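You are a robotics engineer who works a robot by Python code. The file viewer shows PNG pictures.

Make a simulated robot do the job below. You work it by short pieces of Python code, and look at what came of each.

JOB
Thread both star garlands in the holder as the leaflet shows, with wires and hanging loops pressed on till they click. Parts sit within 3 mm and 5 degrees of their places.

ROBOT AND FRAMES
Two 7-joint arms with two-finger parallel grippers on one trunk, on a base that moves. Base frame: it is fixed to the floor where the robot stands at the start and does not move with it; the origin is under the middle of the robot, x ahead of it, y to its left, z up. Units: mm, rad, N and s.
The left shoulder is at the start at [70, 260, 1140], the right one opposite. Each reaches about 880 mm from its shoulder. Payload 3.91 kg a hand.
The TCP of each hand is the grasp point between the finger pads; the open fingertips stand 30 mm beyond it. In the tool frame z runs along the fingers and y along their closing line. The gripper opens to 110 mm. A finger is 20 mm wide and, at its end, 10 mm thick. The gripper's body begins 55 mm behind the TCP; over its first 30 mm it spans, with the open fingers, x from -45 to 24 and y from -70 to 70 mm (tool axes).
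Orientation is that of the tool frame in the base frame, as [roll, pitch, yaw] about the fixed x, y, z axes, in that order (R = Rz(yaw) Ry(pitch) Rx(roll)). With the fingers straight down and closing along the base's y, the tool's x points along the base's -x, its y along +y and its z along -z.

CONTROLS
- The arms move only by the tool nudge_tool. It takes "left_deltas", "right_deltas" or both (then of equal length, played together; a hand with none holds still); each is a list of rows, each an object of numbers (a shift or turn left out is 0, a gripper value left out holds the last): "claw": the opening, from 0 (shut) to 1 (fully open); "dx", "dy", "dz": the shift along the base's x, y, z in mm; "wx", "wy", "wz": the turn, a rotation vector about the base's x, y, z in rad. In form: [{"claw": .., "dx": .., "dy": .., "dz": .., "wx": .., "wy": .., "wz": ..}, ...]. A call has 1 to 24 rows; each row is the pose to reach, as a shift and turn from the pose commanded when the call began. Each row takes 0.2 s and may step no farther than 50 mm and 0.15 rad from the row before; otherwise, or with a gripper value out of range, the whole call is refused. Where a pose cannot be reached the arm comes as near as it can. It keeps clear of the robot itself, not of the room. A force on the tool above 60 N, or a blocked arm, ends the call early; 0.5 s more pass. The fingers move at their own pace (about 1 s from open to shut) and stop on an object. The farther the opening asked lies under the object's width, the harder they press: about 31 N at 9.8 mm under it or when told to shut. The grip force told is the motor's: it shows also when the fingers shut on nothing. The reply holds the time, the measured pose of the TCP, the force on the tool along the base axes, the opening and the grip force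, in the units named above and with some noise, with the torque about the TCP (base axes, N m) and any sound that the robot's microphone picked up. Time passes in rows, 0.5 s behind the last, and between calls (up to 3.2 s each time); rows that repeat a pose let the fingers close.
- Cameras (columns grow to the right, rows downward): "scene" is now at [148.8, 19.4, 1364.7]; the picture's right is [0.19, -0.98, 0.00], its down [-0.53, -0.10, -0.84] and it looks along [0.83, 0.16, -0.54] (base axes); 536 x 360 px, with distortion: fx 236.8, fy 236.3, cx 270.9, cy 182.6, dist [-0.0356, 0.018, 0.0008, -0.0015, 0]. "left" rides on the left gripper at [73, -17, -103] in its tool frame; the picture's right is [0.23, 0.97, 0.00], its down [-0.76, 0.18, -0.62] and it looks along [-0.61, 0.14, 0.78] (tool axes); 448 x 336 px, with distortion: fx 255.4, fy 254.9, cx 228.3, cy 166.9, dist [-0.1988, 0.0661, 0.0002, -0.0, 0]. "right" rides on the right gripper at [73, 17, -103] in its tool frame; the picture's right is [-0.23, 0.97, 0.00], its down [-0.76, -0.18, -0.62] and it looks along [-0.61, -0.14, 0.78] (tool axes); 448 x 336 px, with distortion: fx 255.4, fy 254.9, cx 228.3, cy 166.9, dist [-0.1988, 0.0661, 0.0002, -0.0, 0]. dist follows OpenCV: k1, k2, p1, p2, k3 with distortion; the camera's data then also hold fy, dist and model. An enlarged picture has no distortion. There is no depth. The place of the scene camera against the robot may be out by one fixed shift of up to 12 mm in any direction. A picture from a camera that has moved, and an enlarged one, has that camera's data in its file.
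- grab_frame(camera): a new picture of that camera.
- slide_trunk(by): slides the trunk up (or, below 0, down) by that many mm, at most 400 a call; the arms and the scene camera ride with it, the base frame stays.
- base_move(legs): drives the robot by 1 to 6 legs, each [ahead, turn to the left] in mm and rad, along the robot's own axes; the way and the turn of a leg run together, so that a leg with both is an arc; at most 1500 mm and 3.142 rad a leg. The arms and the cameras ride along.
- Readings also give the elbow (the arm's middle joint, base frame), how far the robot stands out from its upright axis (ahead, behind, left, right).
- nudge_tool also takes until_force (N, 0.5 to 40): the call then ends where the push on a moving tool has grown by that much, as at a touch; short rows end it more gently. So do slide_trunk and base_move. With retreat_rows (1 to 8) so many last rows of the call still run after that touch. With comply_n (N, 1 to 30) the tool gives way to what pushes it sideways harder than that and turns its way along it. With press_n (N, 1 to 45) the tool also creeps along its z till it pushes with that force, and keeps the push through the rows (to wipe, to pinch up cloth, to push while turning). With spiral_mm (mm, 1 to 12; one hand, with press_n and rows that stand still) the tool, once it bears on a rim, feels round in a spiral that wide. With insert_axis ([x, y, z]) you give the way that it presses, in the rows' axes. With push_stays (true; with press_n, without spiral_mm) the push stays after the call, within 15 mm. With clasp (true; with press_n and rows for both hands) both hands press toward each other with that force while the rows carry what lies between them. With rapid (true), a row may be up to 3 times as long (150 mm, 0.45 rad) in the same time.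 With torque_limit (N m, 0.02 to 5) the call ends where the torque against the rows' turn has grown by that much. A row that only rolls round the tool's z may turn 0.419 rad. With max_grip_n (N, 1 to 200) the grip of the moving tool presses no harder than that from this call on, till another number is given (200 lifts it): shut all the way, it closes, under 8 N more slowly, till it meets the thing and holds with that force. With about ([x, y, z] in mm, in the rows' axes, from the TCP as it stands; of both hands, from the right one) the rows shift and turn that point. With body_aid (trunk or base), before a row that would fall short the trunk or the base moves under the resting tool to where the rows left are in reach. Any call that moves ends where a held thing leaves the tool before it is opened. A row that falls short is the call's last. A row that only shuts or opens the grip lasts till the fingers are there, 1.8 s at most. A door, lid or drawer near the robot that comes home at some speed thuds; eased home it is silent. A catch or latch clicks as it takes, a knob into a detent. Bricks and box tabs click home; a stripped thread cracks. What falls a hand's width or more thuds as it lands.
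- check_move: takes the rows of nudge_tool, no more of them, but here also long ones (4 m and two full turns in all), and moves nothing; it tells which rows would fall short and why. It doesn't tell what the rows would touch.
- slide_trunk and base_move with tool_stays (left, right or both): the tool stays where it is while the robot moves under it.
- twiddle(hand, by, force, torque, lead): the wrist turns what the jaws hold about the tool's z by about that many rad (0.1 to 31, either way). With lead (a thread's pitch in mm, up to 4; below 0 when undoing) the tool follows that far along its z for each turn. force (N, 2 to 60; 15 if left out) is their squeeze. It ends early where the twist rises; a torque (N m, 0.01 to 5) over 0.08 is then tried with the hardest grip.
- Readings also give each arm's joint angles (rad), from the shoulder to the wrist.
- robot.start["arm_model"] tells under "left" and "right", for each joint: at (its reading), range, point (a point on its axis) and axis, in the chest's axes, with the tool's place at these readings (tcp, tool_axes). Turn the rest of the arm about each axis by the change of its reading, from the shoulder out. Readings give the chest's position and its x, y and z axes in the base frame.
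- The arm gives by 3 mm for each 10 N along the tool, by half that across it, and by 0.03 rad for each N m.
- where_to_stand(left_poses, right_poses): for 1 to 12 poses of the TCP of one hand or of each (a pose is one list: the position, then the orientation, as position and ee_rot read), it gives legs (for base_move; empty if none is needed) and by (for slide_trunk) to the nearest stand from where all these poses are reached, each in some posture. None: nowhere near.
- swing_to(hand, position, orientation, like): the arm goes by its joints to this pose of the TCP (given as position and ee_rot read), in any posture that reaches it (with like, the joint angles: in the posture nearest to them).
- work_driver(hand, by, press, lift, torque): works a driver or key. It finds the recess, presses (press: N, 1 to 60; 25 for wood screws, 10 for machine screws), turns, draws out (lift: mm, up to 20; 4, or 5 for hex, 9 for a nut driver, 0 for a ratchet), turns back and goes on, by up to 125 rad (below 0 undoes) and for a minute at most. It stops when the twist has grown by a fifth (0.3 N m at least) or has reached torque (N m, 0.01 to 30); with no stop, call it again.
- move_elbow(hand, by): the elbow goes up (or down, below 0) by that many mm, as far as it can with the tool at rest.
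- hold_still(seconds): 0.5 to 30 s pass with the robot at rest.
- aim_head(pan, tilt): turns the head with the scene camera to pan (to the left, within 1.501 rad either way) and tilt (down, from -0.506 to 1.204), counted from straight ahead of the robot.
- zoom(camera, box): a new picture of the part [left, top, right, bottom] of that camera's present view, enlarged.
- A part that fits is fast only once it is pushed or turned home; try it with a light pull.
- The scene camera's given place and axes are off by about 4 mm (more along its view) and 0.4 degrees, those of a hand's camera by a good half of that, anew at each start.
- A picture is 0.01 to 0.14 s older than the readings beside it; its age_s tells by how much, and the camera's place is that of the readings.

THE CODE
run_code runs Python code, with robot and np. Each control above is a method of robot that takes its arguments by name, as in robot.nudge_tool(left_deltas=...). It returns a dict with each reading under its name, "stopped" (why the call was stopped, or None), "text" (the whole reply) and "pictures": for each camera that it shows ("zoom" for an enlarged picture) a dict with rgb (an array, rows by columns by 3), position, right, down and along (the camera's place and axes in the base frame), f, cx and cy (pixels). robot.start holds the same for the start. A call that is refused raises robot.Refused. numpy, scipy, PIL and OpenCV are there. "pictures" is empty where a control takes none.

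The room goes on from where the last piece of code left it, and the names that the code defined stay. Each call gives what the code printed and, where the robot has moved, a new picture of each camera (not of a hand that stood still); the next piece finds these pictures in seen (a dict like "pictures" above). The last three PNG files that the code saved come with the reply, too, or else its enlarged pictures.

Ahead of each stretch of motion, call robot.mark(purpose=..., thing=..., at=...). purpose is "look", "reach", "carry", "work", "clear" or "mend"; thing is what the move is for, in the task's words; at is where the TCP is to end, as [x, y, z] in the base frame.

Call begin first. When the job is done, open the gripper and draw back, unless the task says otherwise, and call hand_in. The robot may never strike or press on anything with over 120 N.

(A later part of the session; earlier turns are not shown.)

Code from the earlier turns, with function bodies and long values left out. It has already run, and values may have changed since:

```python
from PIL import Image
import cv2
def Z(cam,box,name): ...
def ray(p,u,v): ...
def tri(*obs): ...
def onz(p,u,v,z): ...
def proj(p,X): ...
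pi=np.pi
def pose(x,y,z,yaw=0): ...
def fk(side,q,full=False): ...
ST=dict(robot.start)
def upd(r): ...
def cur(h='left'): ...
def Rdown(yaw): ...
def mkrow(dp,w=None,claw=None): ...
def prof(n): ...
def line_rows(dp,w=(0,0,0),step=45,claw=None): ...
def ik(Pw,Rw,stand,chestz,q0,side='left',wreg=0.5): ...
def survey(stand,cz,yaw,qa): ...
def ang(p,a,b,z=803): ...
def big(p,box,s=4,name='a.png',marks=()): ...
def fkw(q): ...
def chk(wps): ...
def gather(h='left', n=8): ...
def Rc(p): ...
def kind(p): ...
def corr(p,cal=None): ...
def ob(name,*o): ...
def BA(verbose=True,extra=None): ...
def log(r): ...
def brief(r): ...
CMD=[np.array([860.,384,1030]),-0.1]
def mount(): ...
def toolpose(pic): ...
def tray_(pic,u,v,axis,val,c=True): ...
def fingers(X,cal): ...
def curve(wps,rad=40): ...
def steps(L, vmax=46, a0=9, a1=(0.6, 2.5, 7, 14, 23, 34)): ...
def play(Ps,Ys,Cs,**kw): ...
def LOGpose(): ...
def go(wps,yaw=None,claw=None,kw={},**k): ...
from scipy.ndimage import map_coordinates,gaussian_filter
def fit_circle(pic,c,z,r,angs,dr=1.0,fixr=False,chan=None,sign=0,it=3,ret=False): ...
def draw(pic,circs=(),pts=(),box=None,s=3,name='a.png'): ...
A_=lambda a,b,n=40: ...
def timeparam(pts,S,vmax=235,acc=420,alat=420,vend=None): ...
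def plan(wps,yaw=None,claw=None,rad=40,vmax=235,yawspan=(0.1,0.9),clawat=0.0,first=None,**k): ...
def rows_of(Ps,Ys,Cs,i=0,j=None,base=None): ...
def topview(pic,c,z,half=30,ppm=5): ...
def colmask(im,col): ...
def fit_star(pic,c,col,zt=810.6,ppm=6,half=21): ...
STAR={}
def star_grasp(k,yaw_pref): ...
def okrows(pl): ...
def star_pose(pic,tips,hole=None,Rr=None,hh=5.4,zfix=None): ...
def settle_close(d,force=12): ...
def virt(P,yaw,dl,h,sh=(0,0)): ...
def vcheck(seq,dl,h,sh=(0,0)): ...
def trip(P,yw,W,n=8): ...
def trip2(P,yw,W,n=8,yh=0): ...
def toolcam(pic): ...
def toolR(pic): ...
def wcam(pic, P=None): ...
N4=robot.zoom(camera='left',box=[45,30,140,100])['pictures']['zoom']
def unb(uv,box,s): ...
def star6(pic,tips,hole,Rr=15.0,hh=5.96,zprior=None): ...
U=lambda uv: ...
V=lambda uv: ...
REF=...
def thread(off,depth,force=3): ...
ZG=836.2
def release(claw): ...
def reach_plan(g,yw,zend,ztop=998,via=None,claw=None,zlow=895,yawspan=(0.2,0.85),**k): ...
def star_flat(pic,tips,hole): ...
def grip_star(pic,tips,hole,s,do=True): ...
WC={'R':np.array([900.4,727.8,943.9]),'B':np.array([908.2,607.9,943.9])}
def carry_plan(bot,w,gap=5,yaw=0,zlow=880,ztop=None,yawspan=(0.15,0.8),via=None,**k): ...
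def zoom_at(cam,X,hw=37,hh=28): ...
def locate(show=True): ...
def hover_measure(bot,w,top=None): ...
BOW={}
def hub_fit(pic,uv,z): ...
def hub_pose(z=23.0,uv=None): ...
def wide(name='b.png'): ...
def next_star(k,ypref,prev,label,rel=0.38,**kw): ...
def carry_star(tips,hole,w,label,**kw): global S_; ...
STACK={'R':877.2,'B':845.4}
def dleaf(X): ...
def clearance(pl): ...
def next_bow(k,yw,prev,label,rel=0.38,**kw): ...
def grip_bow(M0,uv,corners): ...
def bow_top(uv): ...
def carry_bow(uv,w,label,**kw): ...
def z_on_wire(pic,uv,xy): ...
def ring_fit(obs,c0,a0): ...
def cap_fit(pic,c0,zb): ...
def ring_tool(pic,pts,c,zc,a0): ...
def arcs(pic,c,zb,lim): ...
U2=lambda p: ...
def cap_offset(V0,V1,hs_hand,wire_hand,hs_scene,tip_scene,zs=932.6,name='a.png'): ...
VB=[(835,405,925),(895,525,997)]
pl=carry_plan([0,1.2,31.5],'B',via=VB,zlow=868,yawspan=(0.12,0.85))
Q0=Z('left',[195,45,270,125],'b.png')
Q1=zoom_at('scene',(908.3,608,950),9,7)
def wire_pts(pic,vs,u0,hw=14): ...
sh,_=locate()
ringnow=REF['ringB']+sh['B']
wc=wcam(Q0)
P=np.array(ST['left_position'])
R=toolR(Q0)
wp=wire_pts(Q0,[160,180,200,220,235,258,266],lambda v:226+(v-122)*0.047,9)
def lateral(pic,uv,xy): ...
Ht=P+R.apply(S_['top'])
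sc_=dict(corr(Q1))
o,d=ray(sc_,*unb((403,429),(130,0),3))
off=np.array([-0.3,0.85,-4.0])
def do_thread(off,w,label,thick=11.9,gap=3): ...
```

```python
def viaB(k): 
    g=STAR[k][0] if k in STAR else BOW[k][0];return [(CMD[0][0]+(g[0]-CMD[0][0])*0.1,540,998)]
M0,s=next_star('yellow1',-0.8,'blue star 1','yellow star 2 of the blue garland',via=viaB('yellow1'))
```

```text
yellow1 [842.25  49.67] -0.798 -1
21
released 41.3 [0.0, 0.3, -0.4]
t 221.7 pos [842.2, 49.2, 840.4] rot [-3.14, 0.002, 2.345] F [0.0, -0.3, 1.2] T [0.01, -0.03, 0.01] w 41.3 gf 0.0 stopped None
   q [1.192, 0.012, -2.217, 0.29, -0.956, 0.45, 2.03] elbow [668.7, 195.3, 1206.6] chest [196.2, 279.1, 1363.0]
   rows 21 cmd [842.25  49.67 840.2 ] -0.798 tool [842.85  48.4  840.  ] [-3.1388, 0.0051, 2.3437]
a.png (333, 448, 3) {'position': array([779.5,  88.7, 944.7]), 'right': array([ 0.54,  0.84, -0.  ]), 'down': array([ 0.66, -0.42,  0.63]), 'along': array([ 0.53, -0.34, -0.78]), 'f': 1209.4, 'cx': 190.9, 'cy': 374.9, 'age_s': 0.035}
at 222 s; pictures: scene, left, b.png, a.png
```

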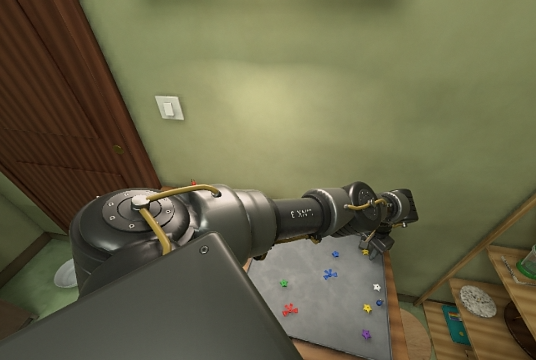

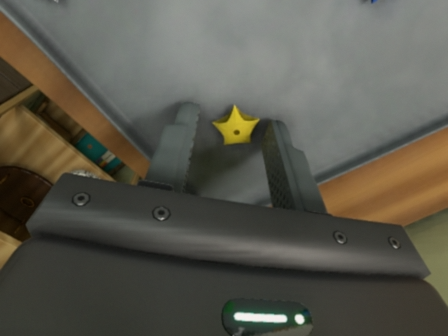

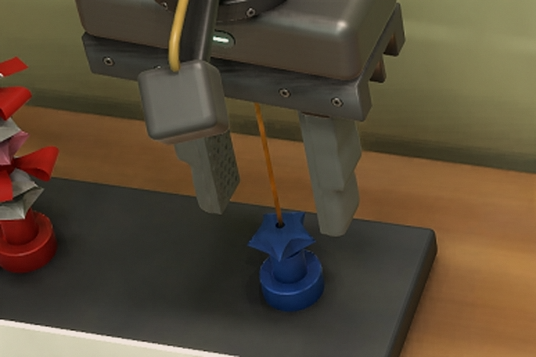

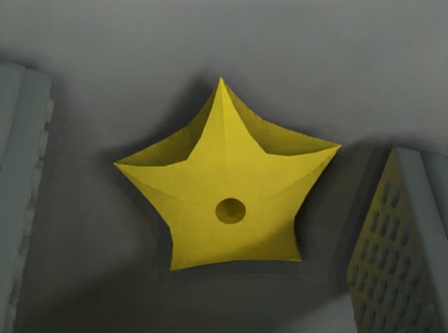

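```python
tp=[(221,75),(343,145),(302,261),(170,271),(112,163)];hl=(230,210.5)
grip_star(M0,tp,hl,s,do=False)
t=robot.check_move(left_deltas=[mkrow([1,0.8,-2]),mkrow([1,0.8,-4.5])])['text'];print(t)
if 'every row' in t:
    r=grip_star(M0,tp,hl,s);M2=Z('left',[200,102,260,156],'a.png')
```

```text
star in tool [ 0.69  2.52 28.67] hh 5.87 turn off deg 0.1 err 0.82
shift [ 0.32  1.27 -2.97]
every row is in reach
star in tool [ 0.69  2.52 28.67] hh 5.87 turn off deg 0.1 err 0.82
shift [ 0.32  1.27 -2.97]
t 223.5 pos [843.3, 51.3, 836.3] rot [-3.141, 0.0, 2.344] F [-0.7, -0.2, 0.3] T [-0.02, 0.0, -0.02] w 25.4 gf 10.1 stopped None
   q [1.185, 0.002, -2.281, 0.276, -0.927, 0.499, 2.066] elbow [666.0, 196.5, 1200.7] chest [196.1, 280.2, 1362.5]
   tool [842.95  51.   837.06]
a.png (333, 448, 3) {'position': array([779.6,  90.7, 942. ]), 'right': array([ 0.54,  0.84, -0.  ]), 'down': array([ 0.66, -0.42,  0.62]), 'along': array([ 0.53, -0.34, -0.78]), 'f': 1540.4, 'cx': 213.4, 'cy': 398.7, 'age_s': 0.025}
at 224 s; pictures: scene, left, a.png
```

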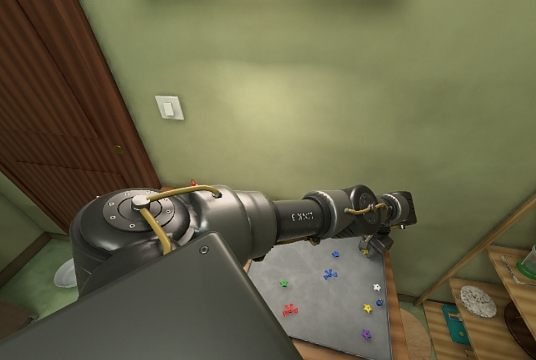

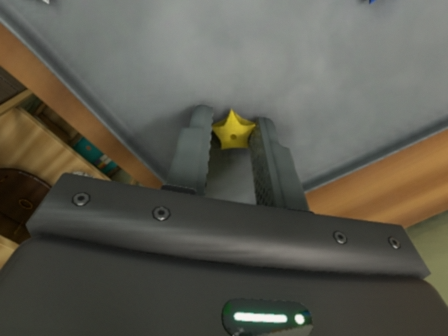

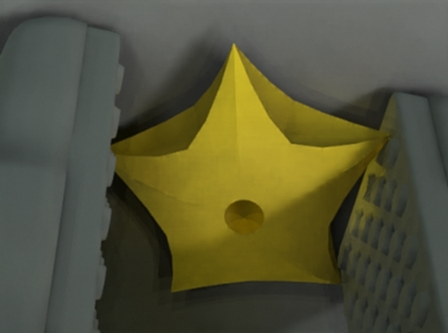

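```python
off=carry_star([(234,41),(392,134),(343,284),(171,293)],(244,216.5),'B','yellow star 2 onto the blue wire')
```

```text
{'c': array([-0.62,  1.16, 25.25]), 'tilt': array([-3.77, -0.32]), 'top': array([-0.59,  0.77, 19.3 ]), 'bot': array([-0.65,  1.56, 31.2 ]), 'err': np.float64(0.7009477083846036)}
18
t 227.3 pos [907.0, 606.1, 982.8] rot [3.141, 0.003, 3.142] F [0.7, -0.5, 0.8] T [0.04, 0.01, -0.02] w 25.4 gf 10.3 stopped None
   q [1.311, 1.497, -1.745, 1.344, -1.14, 0.075, 2.14] elbow [702.9, 684.1, 1343.1] chest [196.2, 280.4, 1362.7]
   rows 18 cmd [907.45 607.34 981.1 ] 0.0 tool [907.76 606.82 981.75] [-3.1395, 0.0029, 3.1407]
   rings n 41 43 shift [ 1.73 -1.59  1.68] [ 1.82 -1.59  1.68] unscaled [ 2.18 -0.68  0.  ] [ 2.32 -1.45  0.  ]
   tip minus hole [ 1.19  0.09 -5.32]
   hole now [ 0.08 -0.06  0.  ] 1.869
at 227 s; pictures: scene, left, a.png
```

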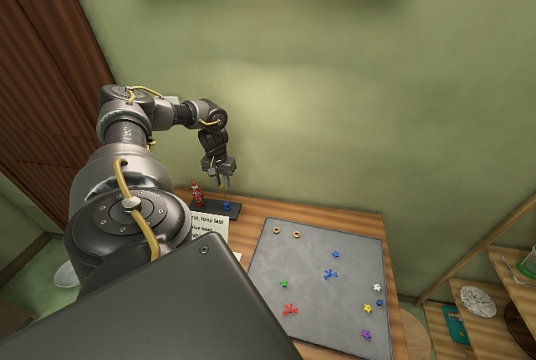

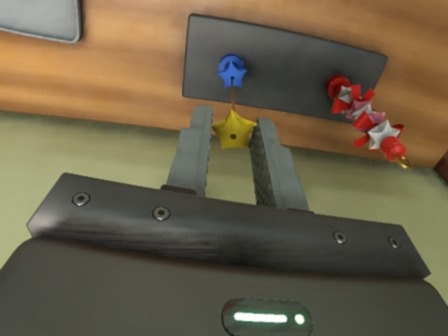

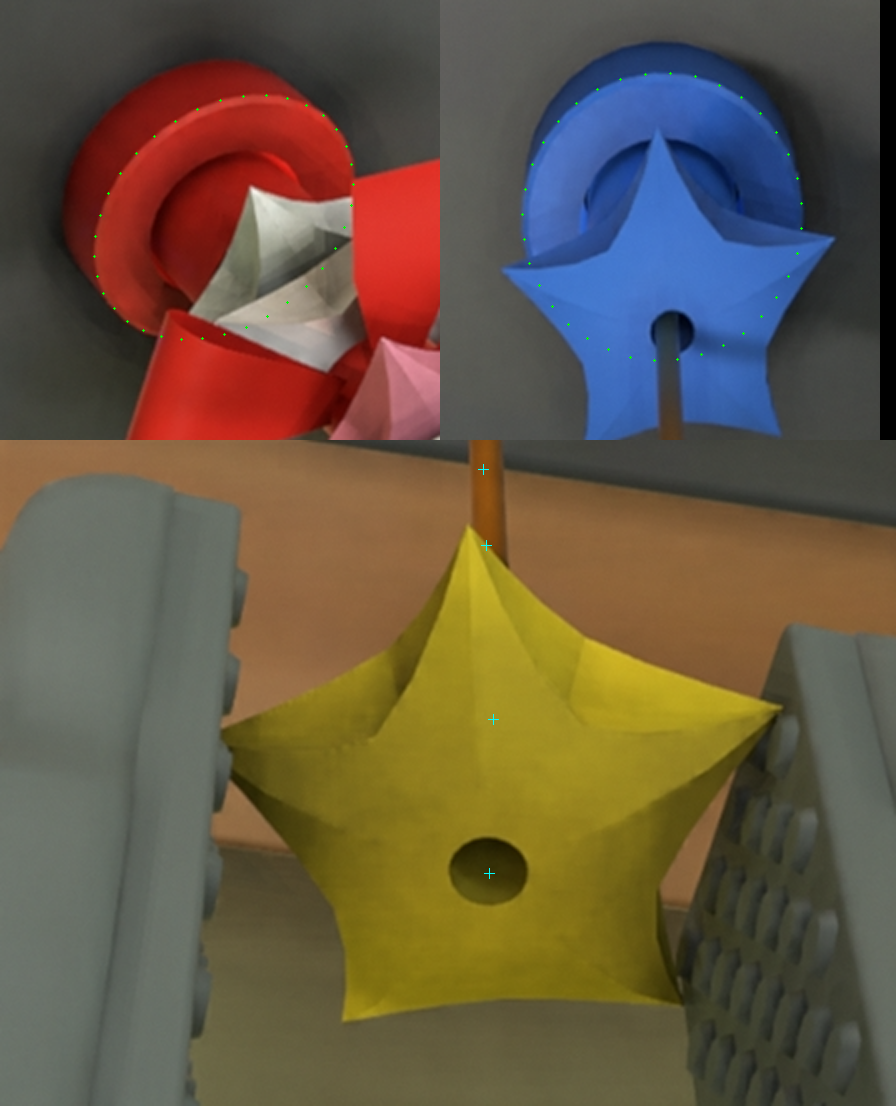

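```python
r=do_thread(off+[0.05,0.35,0],'B','thread yellow star 2 on the blue wire')
```

```text
t 232.1 pos [908.3, 606.8, 905.4] rot [3.141, 0.003, 3.142] F [-0.9, -0.9, -0.4] T [-0.02, 0.06, -0.01] w 25.4 gf 10.8 stopped stopped in row 20 (left hand): the force on the tool changed by as much as was asked; the commanded pose now lies on the row's line, as far along as the tool got
   q [1.173, 1.379, -1.895, 1.211, -0.866, 0.161, 2.18] elbow [723.2, 653.6, 1313.9] chest [195.9, 280.4, 1362.2]
   >> stopped in row 20 (left hand): the force on the tool changed by as much as was asked; the commanded pose now lies on the row's line, as far along as the tool got
   cmd [908.69 607.78 905.4 ]
a.png (333, 448, 3) {'position': array([ 834.9,  590.6, 1009.2]), 'right': array([-0.23,  0.97, -0.  ]), 'down': array([0.76, 0.18, 0.62]), 'along': array([ 0.61,  0.14, -0.78]), 'f': 915.6, 'cx': 208.1, 'cy': 303.2, 'age_s': 0.021}
at 232 s; pictures: scene, left, a.png
```

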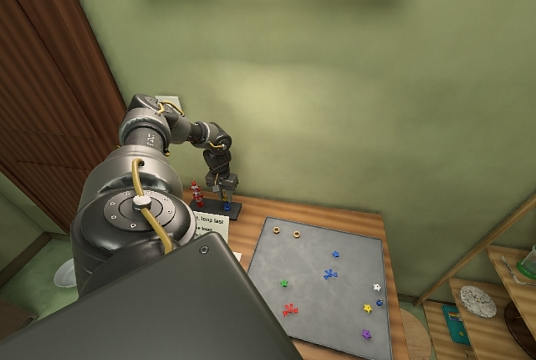

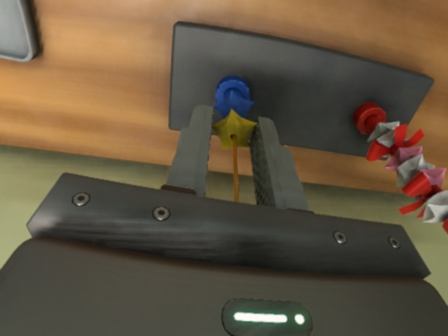

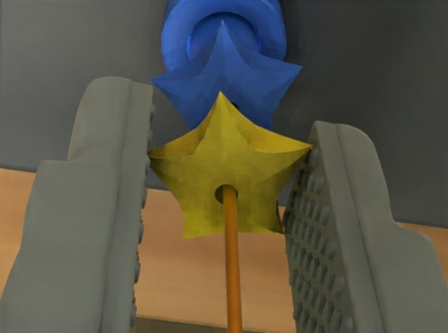

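```python
STACK['B']=869.7;CMD[0]=np.array([908.6,607.5,904.7])
p_=zoom_at('scene',(700,20,810),20,14);c=corr(p_)
cc,a,Rr,e,im=fit_star(c,(719.7,19.3),'white',zt=810.2);print(cc,np.degrees(a),Rr,e)
tv=topview(c,(700,20),807,60,4).copy()
g,yw,s=star_grasp('white6',-1.78);Rw=Rdown(yw)
for sg in(-1,1):
    for y1 in (31,38):
        poly=np.array([np.r_[g,0]+Rw.apply([x,sg*y,0]) for x,y in ((-10,21),(10,21),(10,y1),(-10,y1))])
        cv2.polylines(tv,[np.c_[240-(poly[:,1]-20)*4,240-(poly[:,0]-700)*4].astype(np.int32)],True,(0,255,0),1)
Image.fromarray(tv).save('c.png');Image.fromarray(im).save('a.png');print(g,yw,s)
```

```text
[719.84  19.07] 59.754881776767085 14.246404896383874 0.8724950121511966
[721.07  18.99] -1.7771090557643403 1
at 232 s; pictures: c.png, a.png
```

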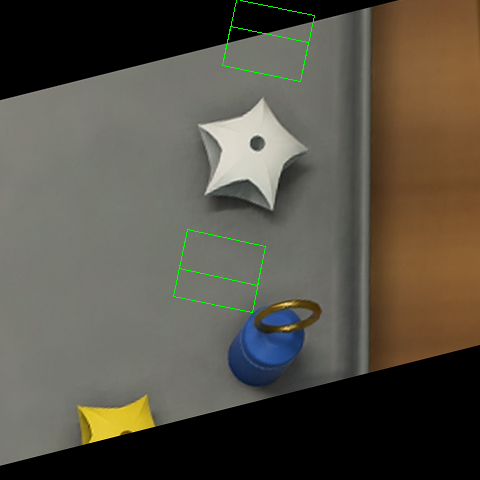

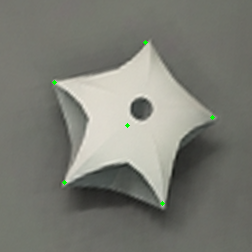

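```python
STAR['white6']=(np.array([719.7,19.0]),np.radians(60.3))
M0,s=next_star('white6',-1.78,'yellow star 2','white star 3 of the blue garland',via=viaB('white6'),zlow=905,yawspan=(0.15,0.8))
```

```text
white6 [721.08  18.71] -1.775 1
23
released 41.2 [-0.3, -0.6, 0.2]
t 237.6 pos [721.8, 19.1, 839.4] rot [-3.141, 0.001, 1.367] F [-0.1, 0.6, 0.8] T [-0.02, -0.01, 0.0] w 41.2 gf 0.1 stopped None
   q [1.237, 0.127, -1.962, 0.955, -1.031, -0.035, 1.386] elbow [701.3, 218.3, 1227.6] chest [196.0, 279.8, 1362.1]
   rows 23 cmd [721.08  18.71 840.2 ] -1.775 tool [722.89  19.12 839.76] [3.1403, 0.0006, 1.3703]
a.png (333, 448, 3) {'position': array([720.1,  93.8, 944.7]), 'right': array([1.  , 0.03, 0.  ]), 'down': array([ 0.02, -0.78,  0.62]), 'along': array([ 0.02, -0.62, -0.78]), 'f': 1209.4, 'cx': 190.9, 'cy': 374.9, 'age_s': 0.024}
at 238 s; pictures: scene, left, b.png, a.png
```

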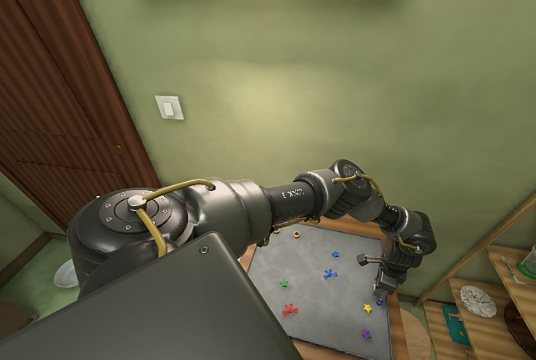

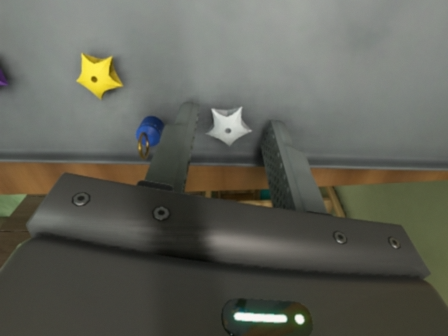

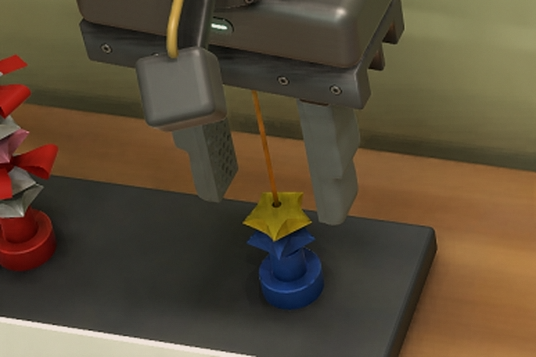

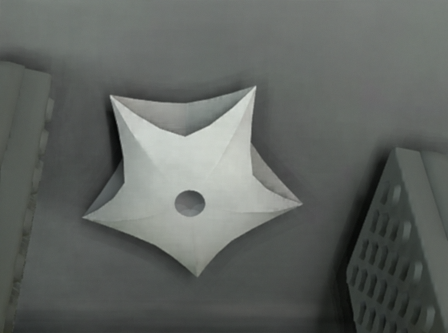

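```python
BL2=robot.zoom(camera='left',box=[112,108,186,166])['pictures']['zoom'];BL2w=wcam(BL2);Image.fromarray(BL2['rgb']).save('b.png')
r=grip_star(M0,[(110,94),(257,85),(304,204),(197,278),(81,218)],(189.5,202.5),s);M2=Z('left',[200,102,260,156],'a.png')
```

```text
star in tool [ 0.62 -2.59 28.6 ] hh 5.71 turn off deg 1.3 err 0.56
shift [-1.03  0.84 -2.9 ]
t 239.5 pos [719.3, 19.1, 836.0] rot [-3.141, 0.001, 1.367] F [-0.2, -0.4, -0.2] T [-0.02, 0.04, 0.02] w 25.6 gf 11.6 stopped None
   q [1.23, 0.127, -1.96, 0.956, -1.028, -0.042, 1.388] elbow [700.9, 218.8, 1224.9] chest [196.0, 280.0, 1362.1]
   tool [720.63  20.1  836.83]
a.png (333, 448, 3) {'position': array([718. ,  94.9, 941.7]), 'right': array([1.  , 0.03, 0.  ]), 'down': array([ 0.02, -0.78,  0.62]), 'along': array([ 0.02, -0.62, -0.78]), 'f': 1540.4, 'cx': 213.4, 'cy': 398.7, 'age_s': 0.024}
at 240 s; pictures: scene, left, b.png, a.png
```

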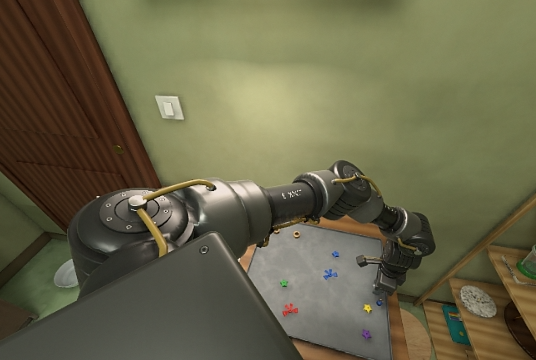

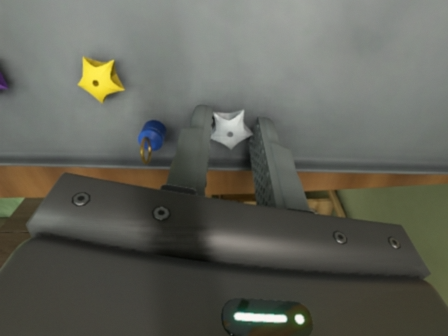

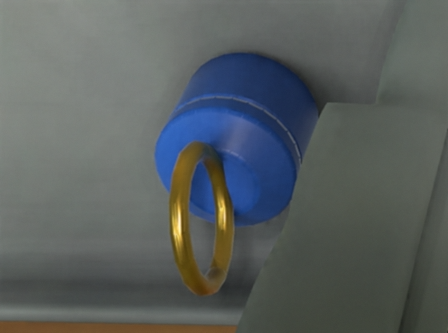

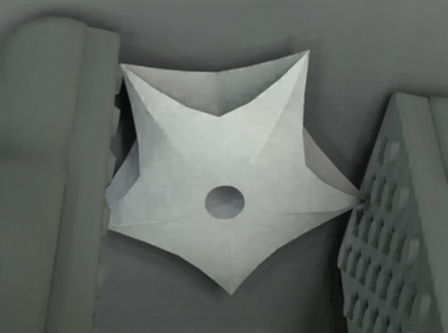

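```python
WC['B'][:2]=[908.6,608.9]
off=carry_star([(120,63),(310,49),(367,204),(231,296)],(224.5,202),'B','white star 3 onto the blue wire',zlow=895,yawspan=(0.15,0.85))
```

```text
{'c': array([-0.11, -1.39, 26.16]), 'tilt': array([ 1.05, -0.79]), 'top': array([-0.03, -1.28, 20.2 ]), 'bot': array([-0.19, -1.5 , 32.12]), 'err': np.float64(1.9245310245783855)}
20
t 243.8 pos [909.0, 610.3, 982.3] rot [-3.139, 0.001, 3.14] F [-0.1, -0.3, -0.2] T [-0.03, 0.01, 0.05] w 25.6 gf 11.2 stopped None
   q [1.264, 1.494, -1.698, 1.319, -1.14, 0.082, 2.121] elbow [701.5, 682.9, 1342.6] chest [197.4, 280.0, 1365.0]
   rows 20 cmd [908.41 610.4  982.02] 0.0 tool [909.46 610.71 982.44] [3.1412, 0.0006, 3.1403]
   rings n 42 49 shift [ 0.69 -0.47  1.13] [ 0.75 -0.46  1.13] unscaled [0.98 0.14 0.  ] [ 1.07 -0.38  0.  ]
   tip minus hole [-1.33 -0.01 -4.45]
   hole now [ 0.02 -0.01  0.  ] 1.86
at 244 s; pictures: scene, left, a.png
```

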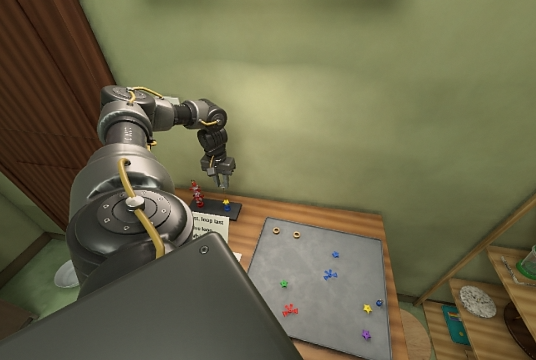

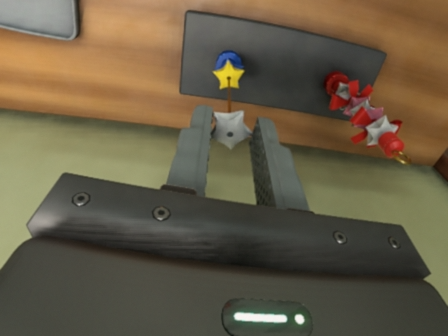

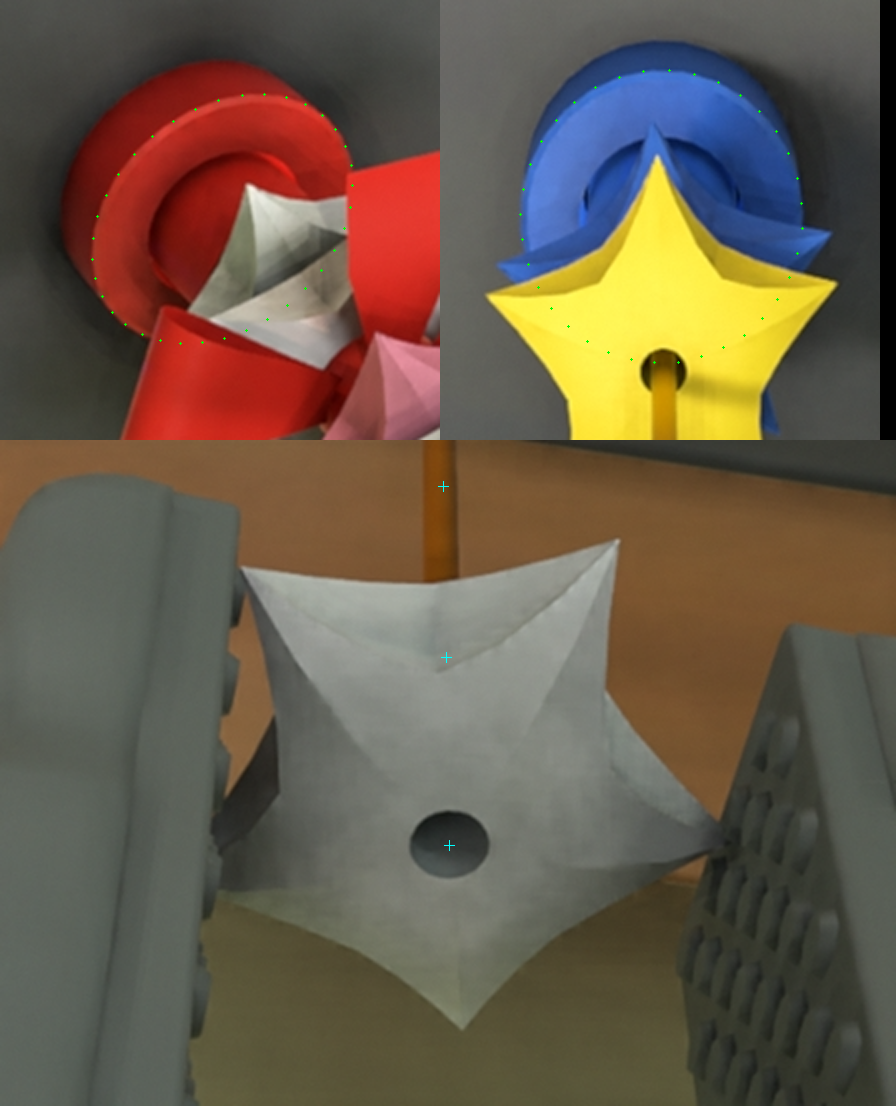

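```python
r=do_thread(off+[-0.15,-0.15,0.5],'B','thread white star 3 on the blue wire')
```

```text
t 248.1 pos [906.2, 610.1, 906.6] rot [-3.139, 0.001, 3.14] F [0.0, 0.1, 0.0] T [0.01, 0.02, 0.03] w 25.6 gf 12.2 stopped None
   q [1.07, 1.386, -1.759, 1.201, -0.892, 0.145, 2.15] elbow [718.7, 654.8, 1313.5] chest [197.2, 280.1, 1365.0]
   cmd [906.93 610.24 906.17]
a.png (333, 448, 3) {'position': array([ 834.1,  593.5, 1011.5]), 'right': array([-0.22,  0.97, -0.  ]), 'down': array([0.76, 0.18, 0.62]), 'along': array([ 0.61,  0.14, -0.78]), 'f': 915.6, 'cx': 208.1, 'cy': 303.2, 'age_s': 0.044}
at 248 s; pictures: scene, left, a.png
```

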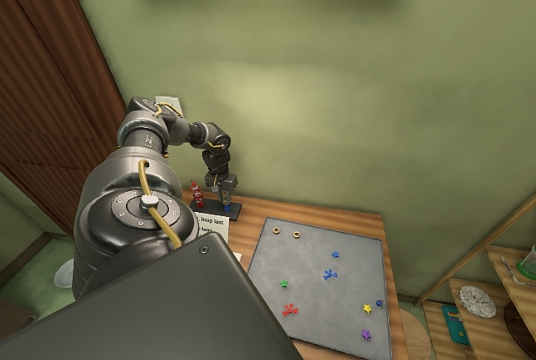

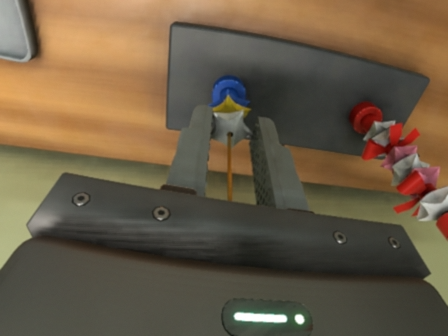

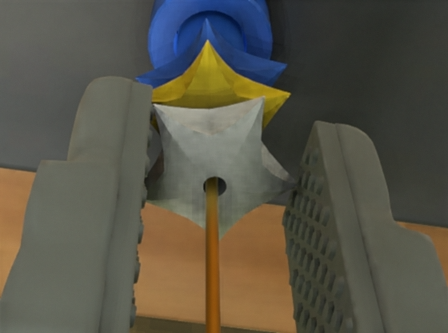

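```python
g=BOW['bbow'][0];yw=0.528-pi
pl=reach_plan(g,yw,ZG+4,claw=0.56,via=[(895,540,998)],zlow=890,yawspan=(0.02,0.92));print(len(pl[0]),clearance(pl));print(np.c_[pl[0],pl[1]].round(2))
print(okrows(pl))
```

```text
23 (np.float64(70.7), array([832., 400., 957.]), array([  80.,  -19., -113.,   30.]))
[[906.93 610.24 916.4   -0.05]
 [906.93 610.24 945.54  -0.16]
 [906.92 610.19 977.09  -0.27]
 [905.23 600.22 993.61  -0.39]
 [900.22 571.16 997.92  -0.51]
 [890.96 539.26 993.94  -0.64]
 [879.44 508.51 987.41  -0.77]
 [866.93 478.4  979.75  -0.91]
 [853.86 448.7  971.44  -1.05]
 [840.56 419.18 962.86  -1.19]
 [827.27 389.67 954.27  -1.33]
 [813.97 360.15 945.69  -1.48]
 [800.67 330.64 937.1   -1.62]
 [787.37 301.12 928.51  -1.76]
 [774.07 271.6  919.93  -1.89]
 [760.77 242.09 911.34  -2.02]
 [747.47 212.57 902.76  -2.15]
 [734.76 184.35 892.92  -2.27]
 [728.37 170.18 872.85  -2.39]
 [727.71 168.72 852.2   -2.5 ]
 [727.71 168.72 844.19  -2.6 ]
 [727.71 168.72 841.19  -2.61]
 [727.71 168.72 840.2   -2.61]]
True
at 248 s; pictures: scene
```

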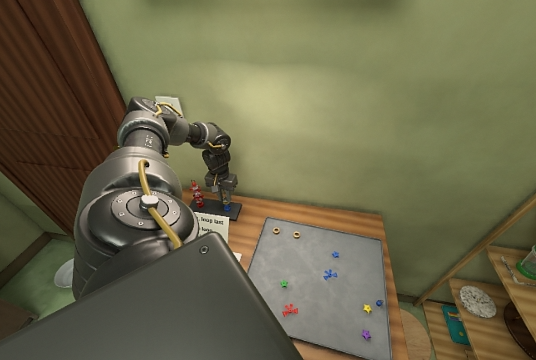

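```python
def run_reach(pl,prev,label,rel=0.38):
    robot.mark(purpose='clear',thing=prev,at=[float(x) for x in CMD[0]])
    r=release(rel);print('released',r['left_grip_width'],r['left_wrist_force'])
    p_=zoom_at('scene',(CMD[0][0],CMD[0][1],890),24,18);Image.fromarray(p_['rgb']).save('b.png')
    robot.mark(purpose='reach',thing=label,at=[float(x) for x in pl[0][-1]-[0,0,4]])
    return play(*pl)
r=run_reach(pl,'white star 3','blue bow 4 of the blue garland')
M0=Z('left',[170,75,295,168],'a.png')
```

```text
released 41.4 [-1.3, -0.4, 0.1]
t 253.8 pos [728.0, 167.8, 840.9] rot [-3.139, 0.001, 0.527] F [-0.6, -0.5, -0.3] T [0.02, 0.01, 0.03] w 61.5 gf 0.0 stopped None
   q [1.19, 0.548, -1.901, 1.499, -1.019, -0.283, 0.59] elbow [766.9, 363.6, 1231.3] chest [196.8, 279.4, 1366.3]
   rows 23 cmd [727.71 168.72 840.2 ] -2.614 tool [728.12 167.12 840.97] [-3.1385, 0.0004, 0.5264]
a.png (333, 448, 3) {'position': array([782.3, 218.4, 946. ]), 'right': array([ 0.69, -0.73, -0.  ]), 'down': array([-0.57, -0.54,  0.62]), 'along': array([-0.46, -0.43, -0.78]), 'f': 875.4, 'cx': 208.5, 'cy': 328.7, 'age_s': 0.024}
at 254 s; pictures: scene, left, b.png, a.png
```

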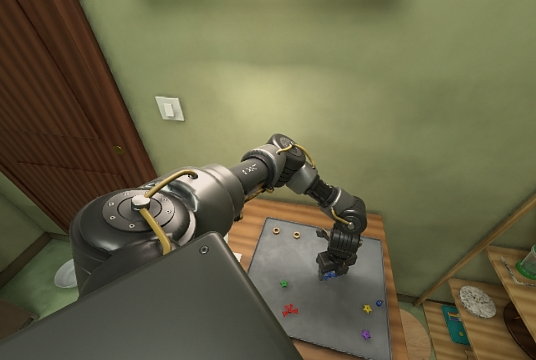

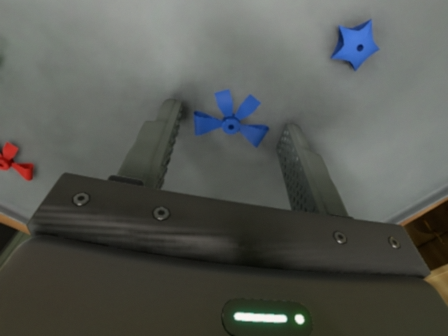

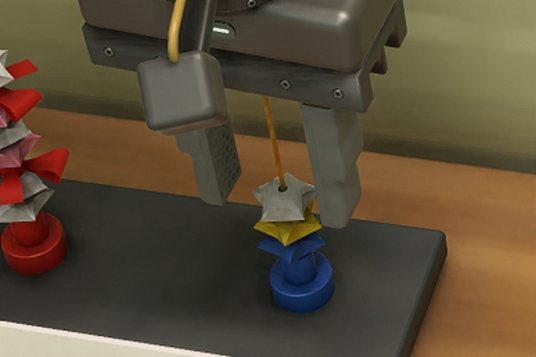

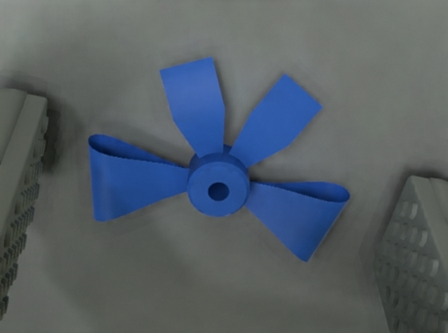

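```python
_hp=hub_pose
def hub_pose(z=23.0,uv=None): return _hp(z,uv if uv is not None else (223,196))
top,M2=grip_bow(M0,(218,191.5),[(88,143),(350,196)])
```

```text
hub [ 0.09 -0.53 28.77] 28.982624806102464 28.82454718548307 corners [[2.1, -24.1, 32.8], [2.2, 23.4, 32.8]] turn deg 0.08004069487316982
[-0.19  0.51 -4.97]
t 255.9 pos [727.7, 169.0, 834.3] rot [-3.138, 0.001, 0.529] F [0.6, -0.1, 0.6] T [0.0, -0.01, 0.0] w 46.6 gf 11.4 stopped None
   q [1.178, 0.543, -1.902, 1.482, -1.009, -0.284, 0.578] elbow [764.3, 363.7, 1230.1] chest [196.6, 279.4, 1366.3]
   tool [728.4  168.6  834.78]
   hub [-0.61 -0.11 23.6 ] r 1.891 5.456 z by hole 22.91 by rim 23.11
top [-0.33 -0.18 23.13]
a.png (333, 448, 3) {'position': array([782.4, 219.9, 939.9]), 'right': array([ 0.69, -0.73, -0.  ]), 'down': array([-0.57, -0.54,  0.62]), 'along': array([-0.45, -0.43, -0.78]), 'f': 1052.8, 'cx': 205.7, 'cy': 348.7, 'age_s': 0.024}
at 256 s; pictures: scene, left, b.png, a.png
```

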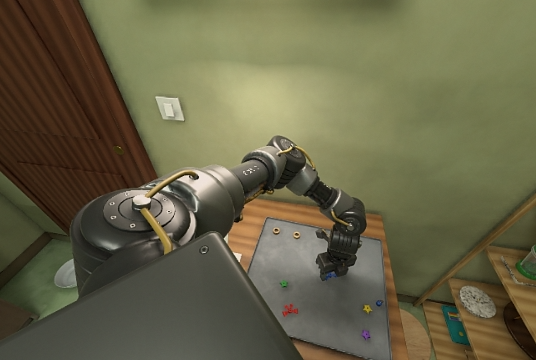

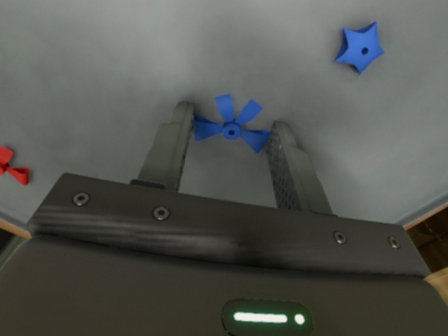

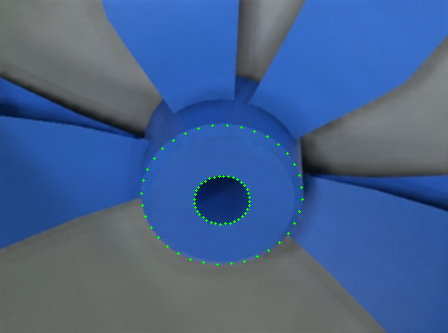

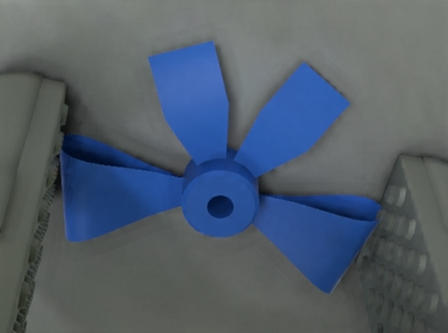

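```python
WC['B'][:2]=[908.2,608.9]
off=carry_bow((222,200),'B','blue bow 4 onto the blue wire',yawspan=(0.03,0.88))
```

```text
hub [-0.61 -0.11 23.6 ] r 1.891 5.457 z by hole 22.87 by rim 23.08
top [-0.32 -0.18 23.1 ]
24 (np.float64(55.5), array([832., 415., 959.]), array([  80.,  -19., -113.,   30.]))
t 260.9 pos [908.3, 607.7, 981.5] rot [-3.14, 0.002, 3.139] F [0.6, -0.7, -0.7] T [0.01, -0.01, 0.01] w 46.6 gf 11.0 stopped None
   q [1.206, 1.491, -1.635, 1.319, -1.145, 0.075, 2.119] elbow [703.0, 679.8, 1341.0] chest [197.0, 281.0, 1364.2]
   rows 24 cmd [907.88 609.08 981.  ] 0.0 tool [908.57 609.54 981.1 ] [-3.1406, 0.0018, 3.1406]
   rings n 41 48 shift [ 0.44 -1.94  1.38] [ 0.58 -1.93  1.38] unscaled [ 0.79 -1.19  0.  ] [ 0.98 -1.82  0.  ]
   tip minus hole [-0.96 -0.14 -4.42]
b.png (333, 448, 3) {'position': array([ 835.8,  592.3, 1086. ]), 'right': array([-0.23,  0.97, -0.  ]), 'down': array([0.76, 0.18, 0.62]), 'along': array([ 0.61,  0.14, -0.78]), 'f': 1052.8, 'cx': 205.7, 'cy': 348.7, 'age_s': 0.024}
   hub [-0.61 -0.11 23.6 ] r 1.894 5.463 z by hole 22.71 by rim 22.95
top [-0.25 -0.21 22.98]
at 261 s; pictures: scene, left, a.png, b.png
```

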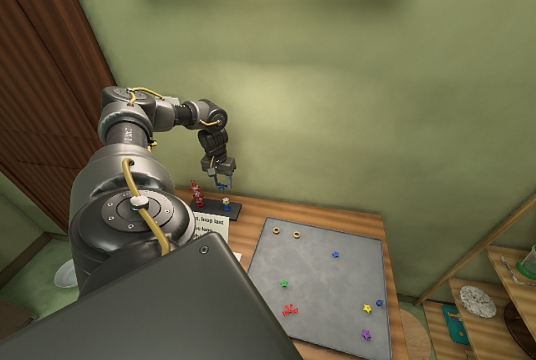

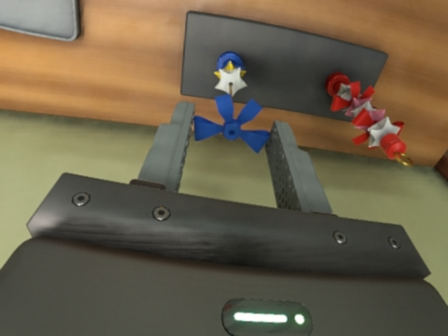

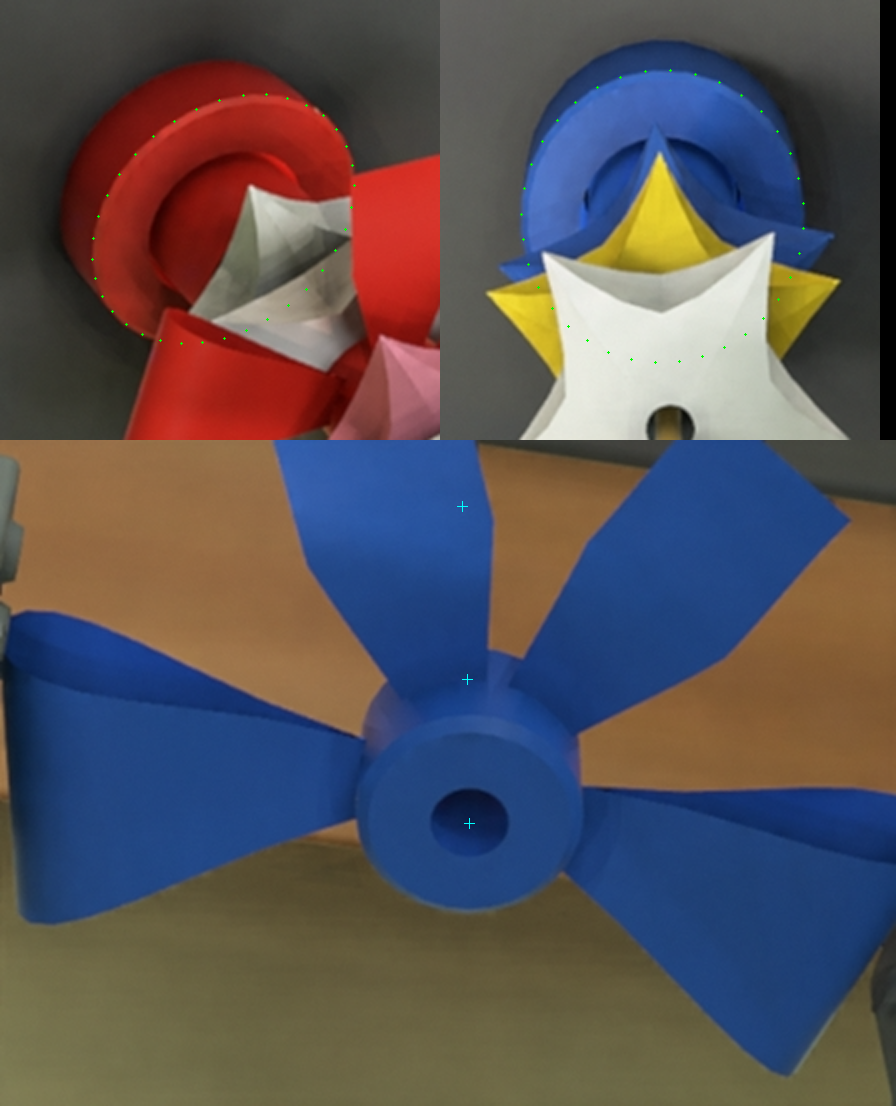

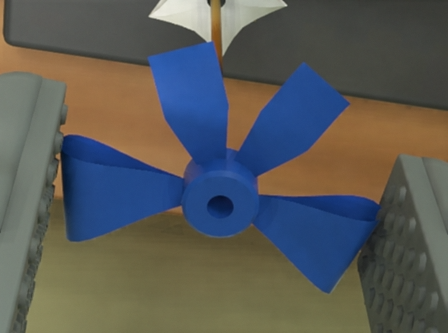

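```python
r=do_thread(off+[0.05,0,0],'B','thread blue bow 4 on the blue wire',thick=8)
```

```text
t 264.9 pos [908.5, 608.6, 917.6] rot [-3.14, 0.002, 3.139] F [-0.5, 0.3, 0.0] T [-0.02, 0.03, 0.0] w 46.6 gf 11.3 stopped None
   q [1.122, 1.4, -1.784, 1.223, -0.923, 0.136, 2.152] elbow [716.7, 662.7, 1320.9] chest [197.2, 280.9, 1364.6]
   cmd [906.97 608.94 916.58]
a.png (333, 448, 3) {'position': array([ 835.3,  590.9, 1023.2]), 'right': array([-0.23,  0.97, -0.  ]), 'down': array([0.76, 0.18, 0.62]), 'along': array([ 0.61,  0.14, -0.78]), 'f': 915.6, 'cx': 208.1, 'cy': 303.2, 'age_s': 0.047}
at 265 s; pictures: scene, left, a.png
```

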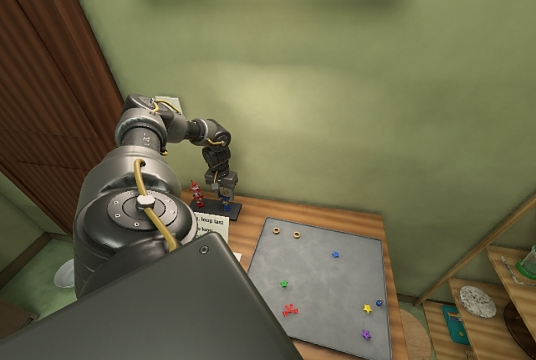

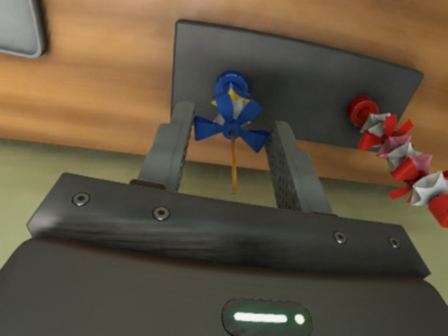

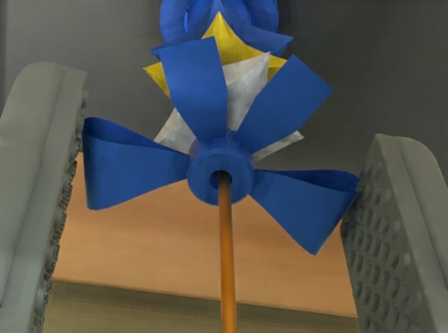

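```python
M0,s=next_star('yellow2',-0.8,'blue bow 4','yellow star 5 of the blue garland',rel=0.54,via=viaB('yellow2'),zlow=900)
```

```text
yellow2 [647.36  52.19] -0.78 1
22
released 59.5 [-0.4, -0.6, -0.1]
t 270.0 pos [648.4, 51.3, 841.2] rot [3.139, -0.001, 2.359] F [0.0, -0.1, -0.5] T [-0.01, 0.0, 0.02] w 41.7 gf 0.0 stopped None
   q [1.14, 0.223, -1.784, 1.297, -1.161, -0.319, 2.548] elbow [712.0, 255.3, 1204.0] chest [197.6, 280.5, 1366.3]
   rows 22 cmd [647.36  52.19 840.2 ] -0.78 tool [647.45  52.2  840.12] [3.1413, -0.0039, 2.3607]
a.png (333, 448, 3) {'position': array([583.9,  90.6, 945.4]), 'right': array([0.52, 0.85, 0.  ]), 'down': array([ 0.67, -0.41,  0.62]), 'along': array([ 0.53, -0.32, -0.78]), 'f': 1209.4, 'cx': 190.9, 'cy': 374.9, 'age_s': 0.023}
at 270 s; pictures: scene, left, b.png, a.png
```

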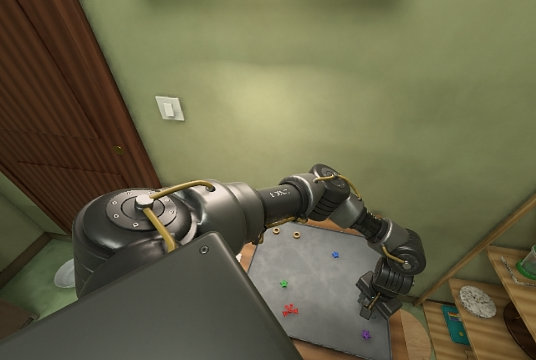

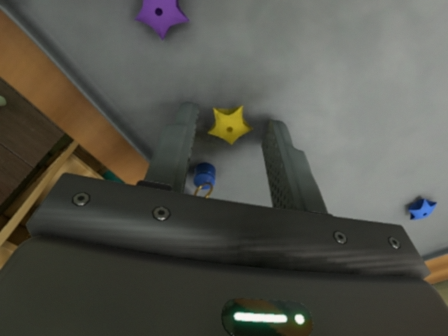

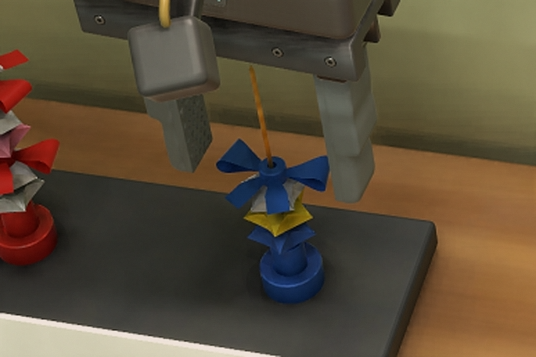

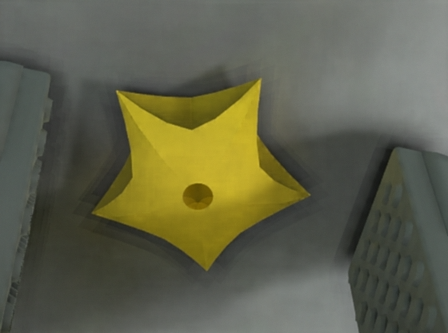

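```python
r=grip_star(M0,[(115,89),(262,77),(312,195),(207,272),(91,214)],(198,196.5),s);M2=Z('left',[200,102,260,156],'a.png')
```

```text
star in tool [ 1.28 -1.74 29.41] hh 5.87 turn off deg -0.3 err 0.72
shift [-1.14  0.66 -3.71]
t 272.3 pos [646.6, 52.6, 835.7] rot [-3.14, 0.0, 2.36] F [-0.5, 0.1, 0.2] T [0.01, -0.01, -0.02] w 25.7 gf 10.4 stopped None
   q [1.131, 0.223, -1.785, 1.293, -1.148, -0.326, 2.541] elbow [711.7, 259.7, 1200.3] chest [197.6, 280.6, 1366.3]
   tool [647.35  53.38 836.62]
a.png (333, 448, 3) {'position': array([583.7,  92.2, 941.7]), 'right': array([ 0.52,  0.85, -0.  ]), 'down': array([ 0.67, -0.41,  0.62]), 'along': array([ 0.53, -0.33, -0.78]), 'f': 1540.4, 'cx': 213.4, 'cy': 398.7, 'age_s': 0.023}
at 272 s; pictures: scene, left, a.png
```

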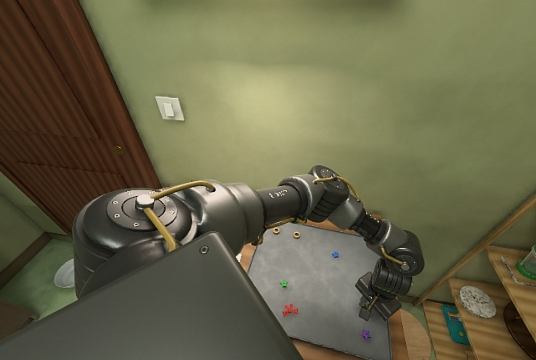

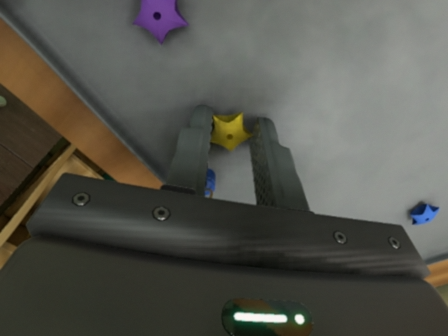

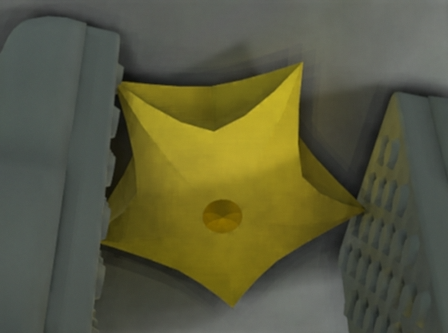

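```python
WC['B'][:2]=[907.8,608.9]
off=carry_star([(116,81),(303,62),(367,211),(233,308)],(222.5,216),'B','yellow star 5 onto the blue wire',zlow=890)
```

```text
{'c': array([-1.55, -1.24, 26.05]), 'tilt': array([ 1.29, -0.54]), 'top': array([-1.49, -1.1 , 20.09]), 'bot': array([-1.6 , -1.37, 32.  ]), 'err': np.float64(0.7795349849278516)}
20
t 276.7 pos [906.5, 610.2, 982.4] rot [-3.138, 0.0, -3.14] F [0.8, 0.0, -0.5] T [-0.01, 0.0, 0.03] w 25.7 gf 10.3 stopped None
   q [1.199, 1.497, -1.634, 1.325, -1.14, 0.079, 2.122] elbow [704.0, 683.9, 1345.1] chest [197.6, 280.6, 1366.2]
   rows 20 cmd [906.2  610.27 981.9 ] 0.0 tool [906.32 609.25 980.76] [-3.1379, 0.0004, -3.1413]
   rings n 41 45 shift [ 1.1  -0.68  1.78] [ 1.09 -0.68  1.78] unscaled [1.58 0.28 0.  ] [ 1.62 -0.55  0.  ]
   tip minus hole [ 0.1  -0.12 -4.02]
   hole now [ 0.01 -0.07  0.  ] 1.875
at 277 s; pictures: scene, left, a.png
```

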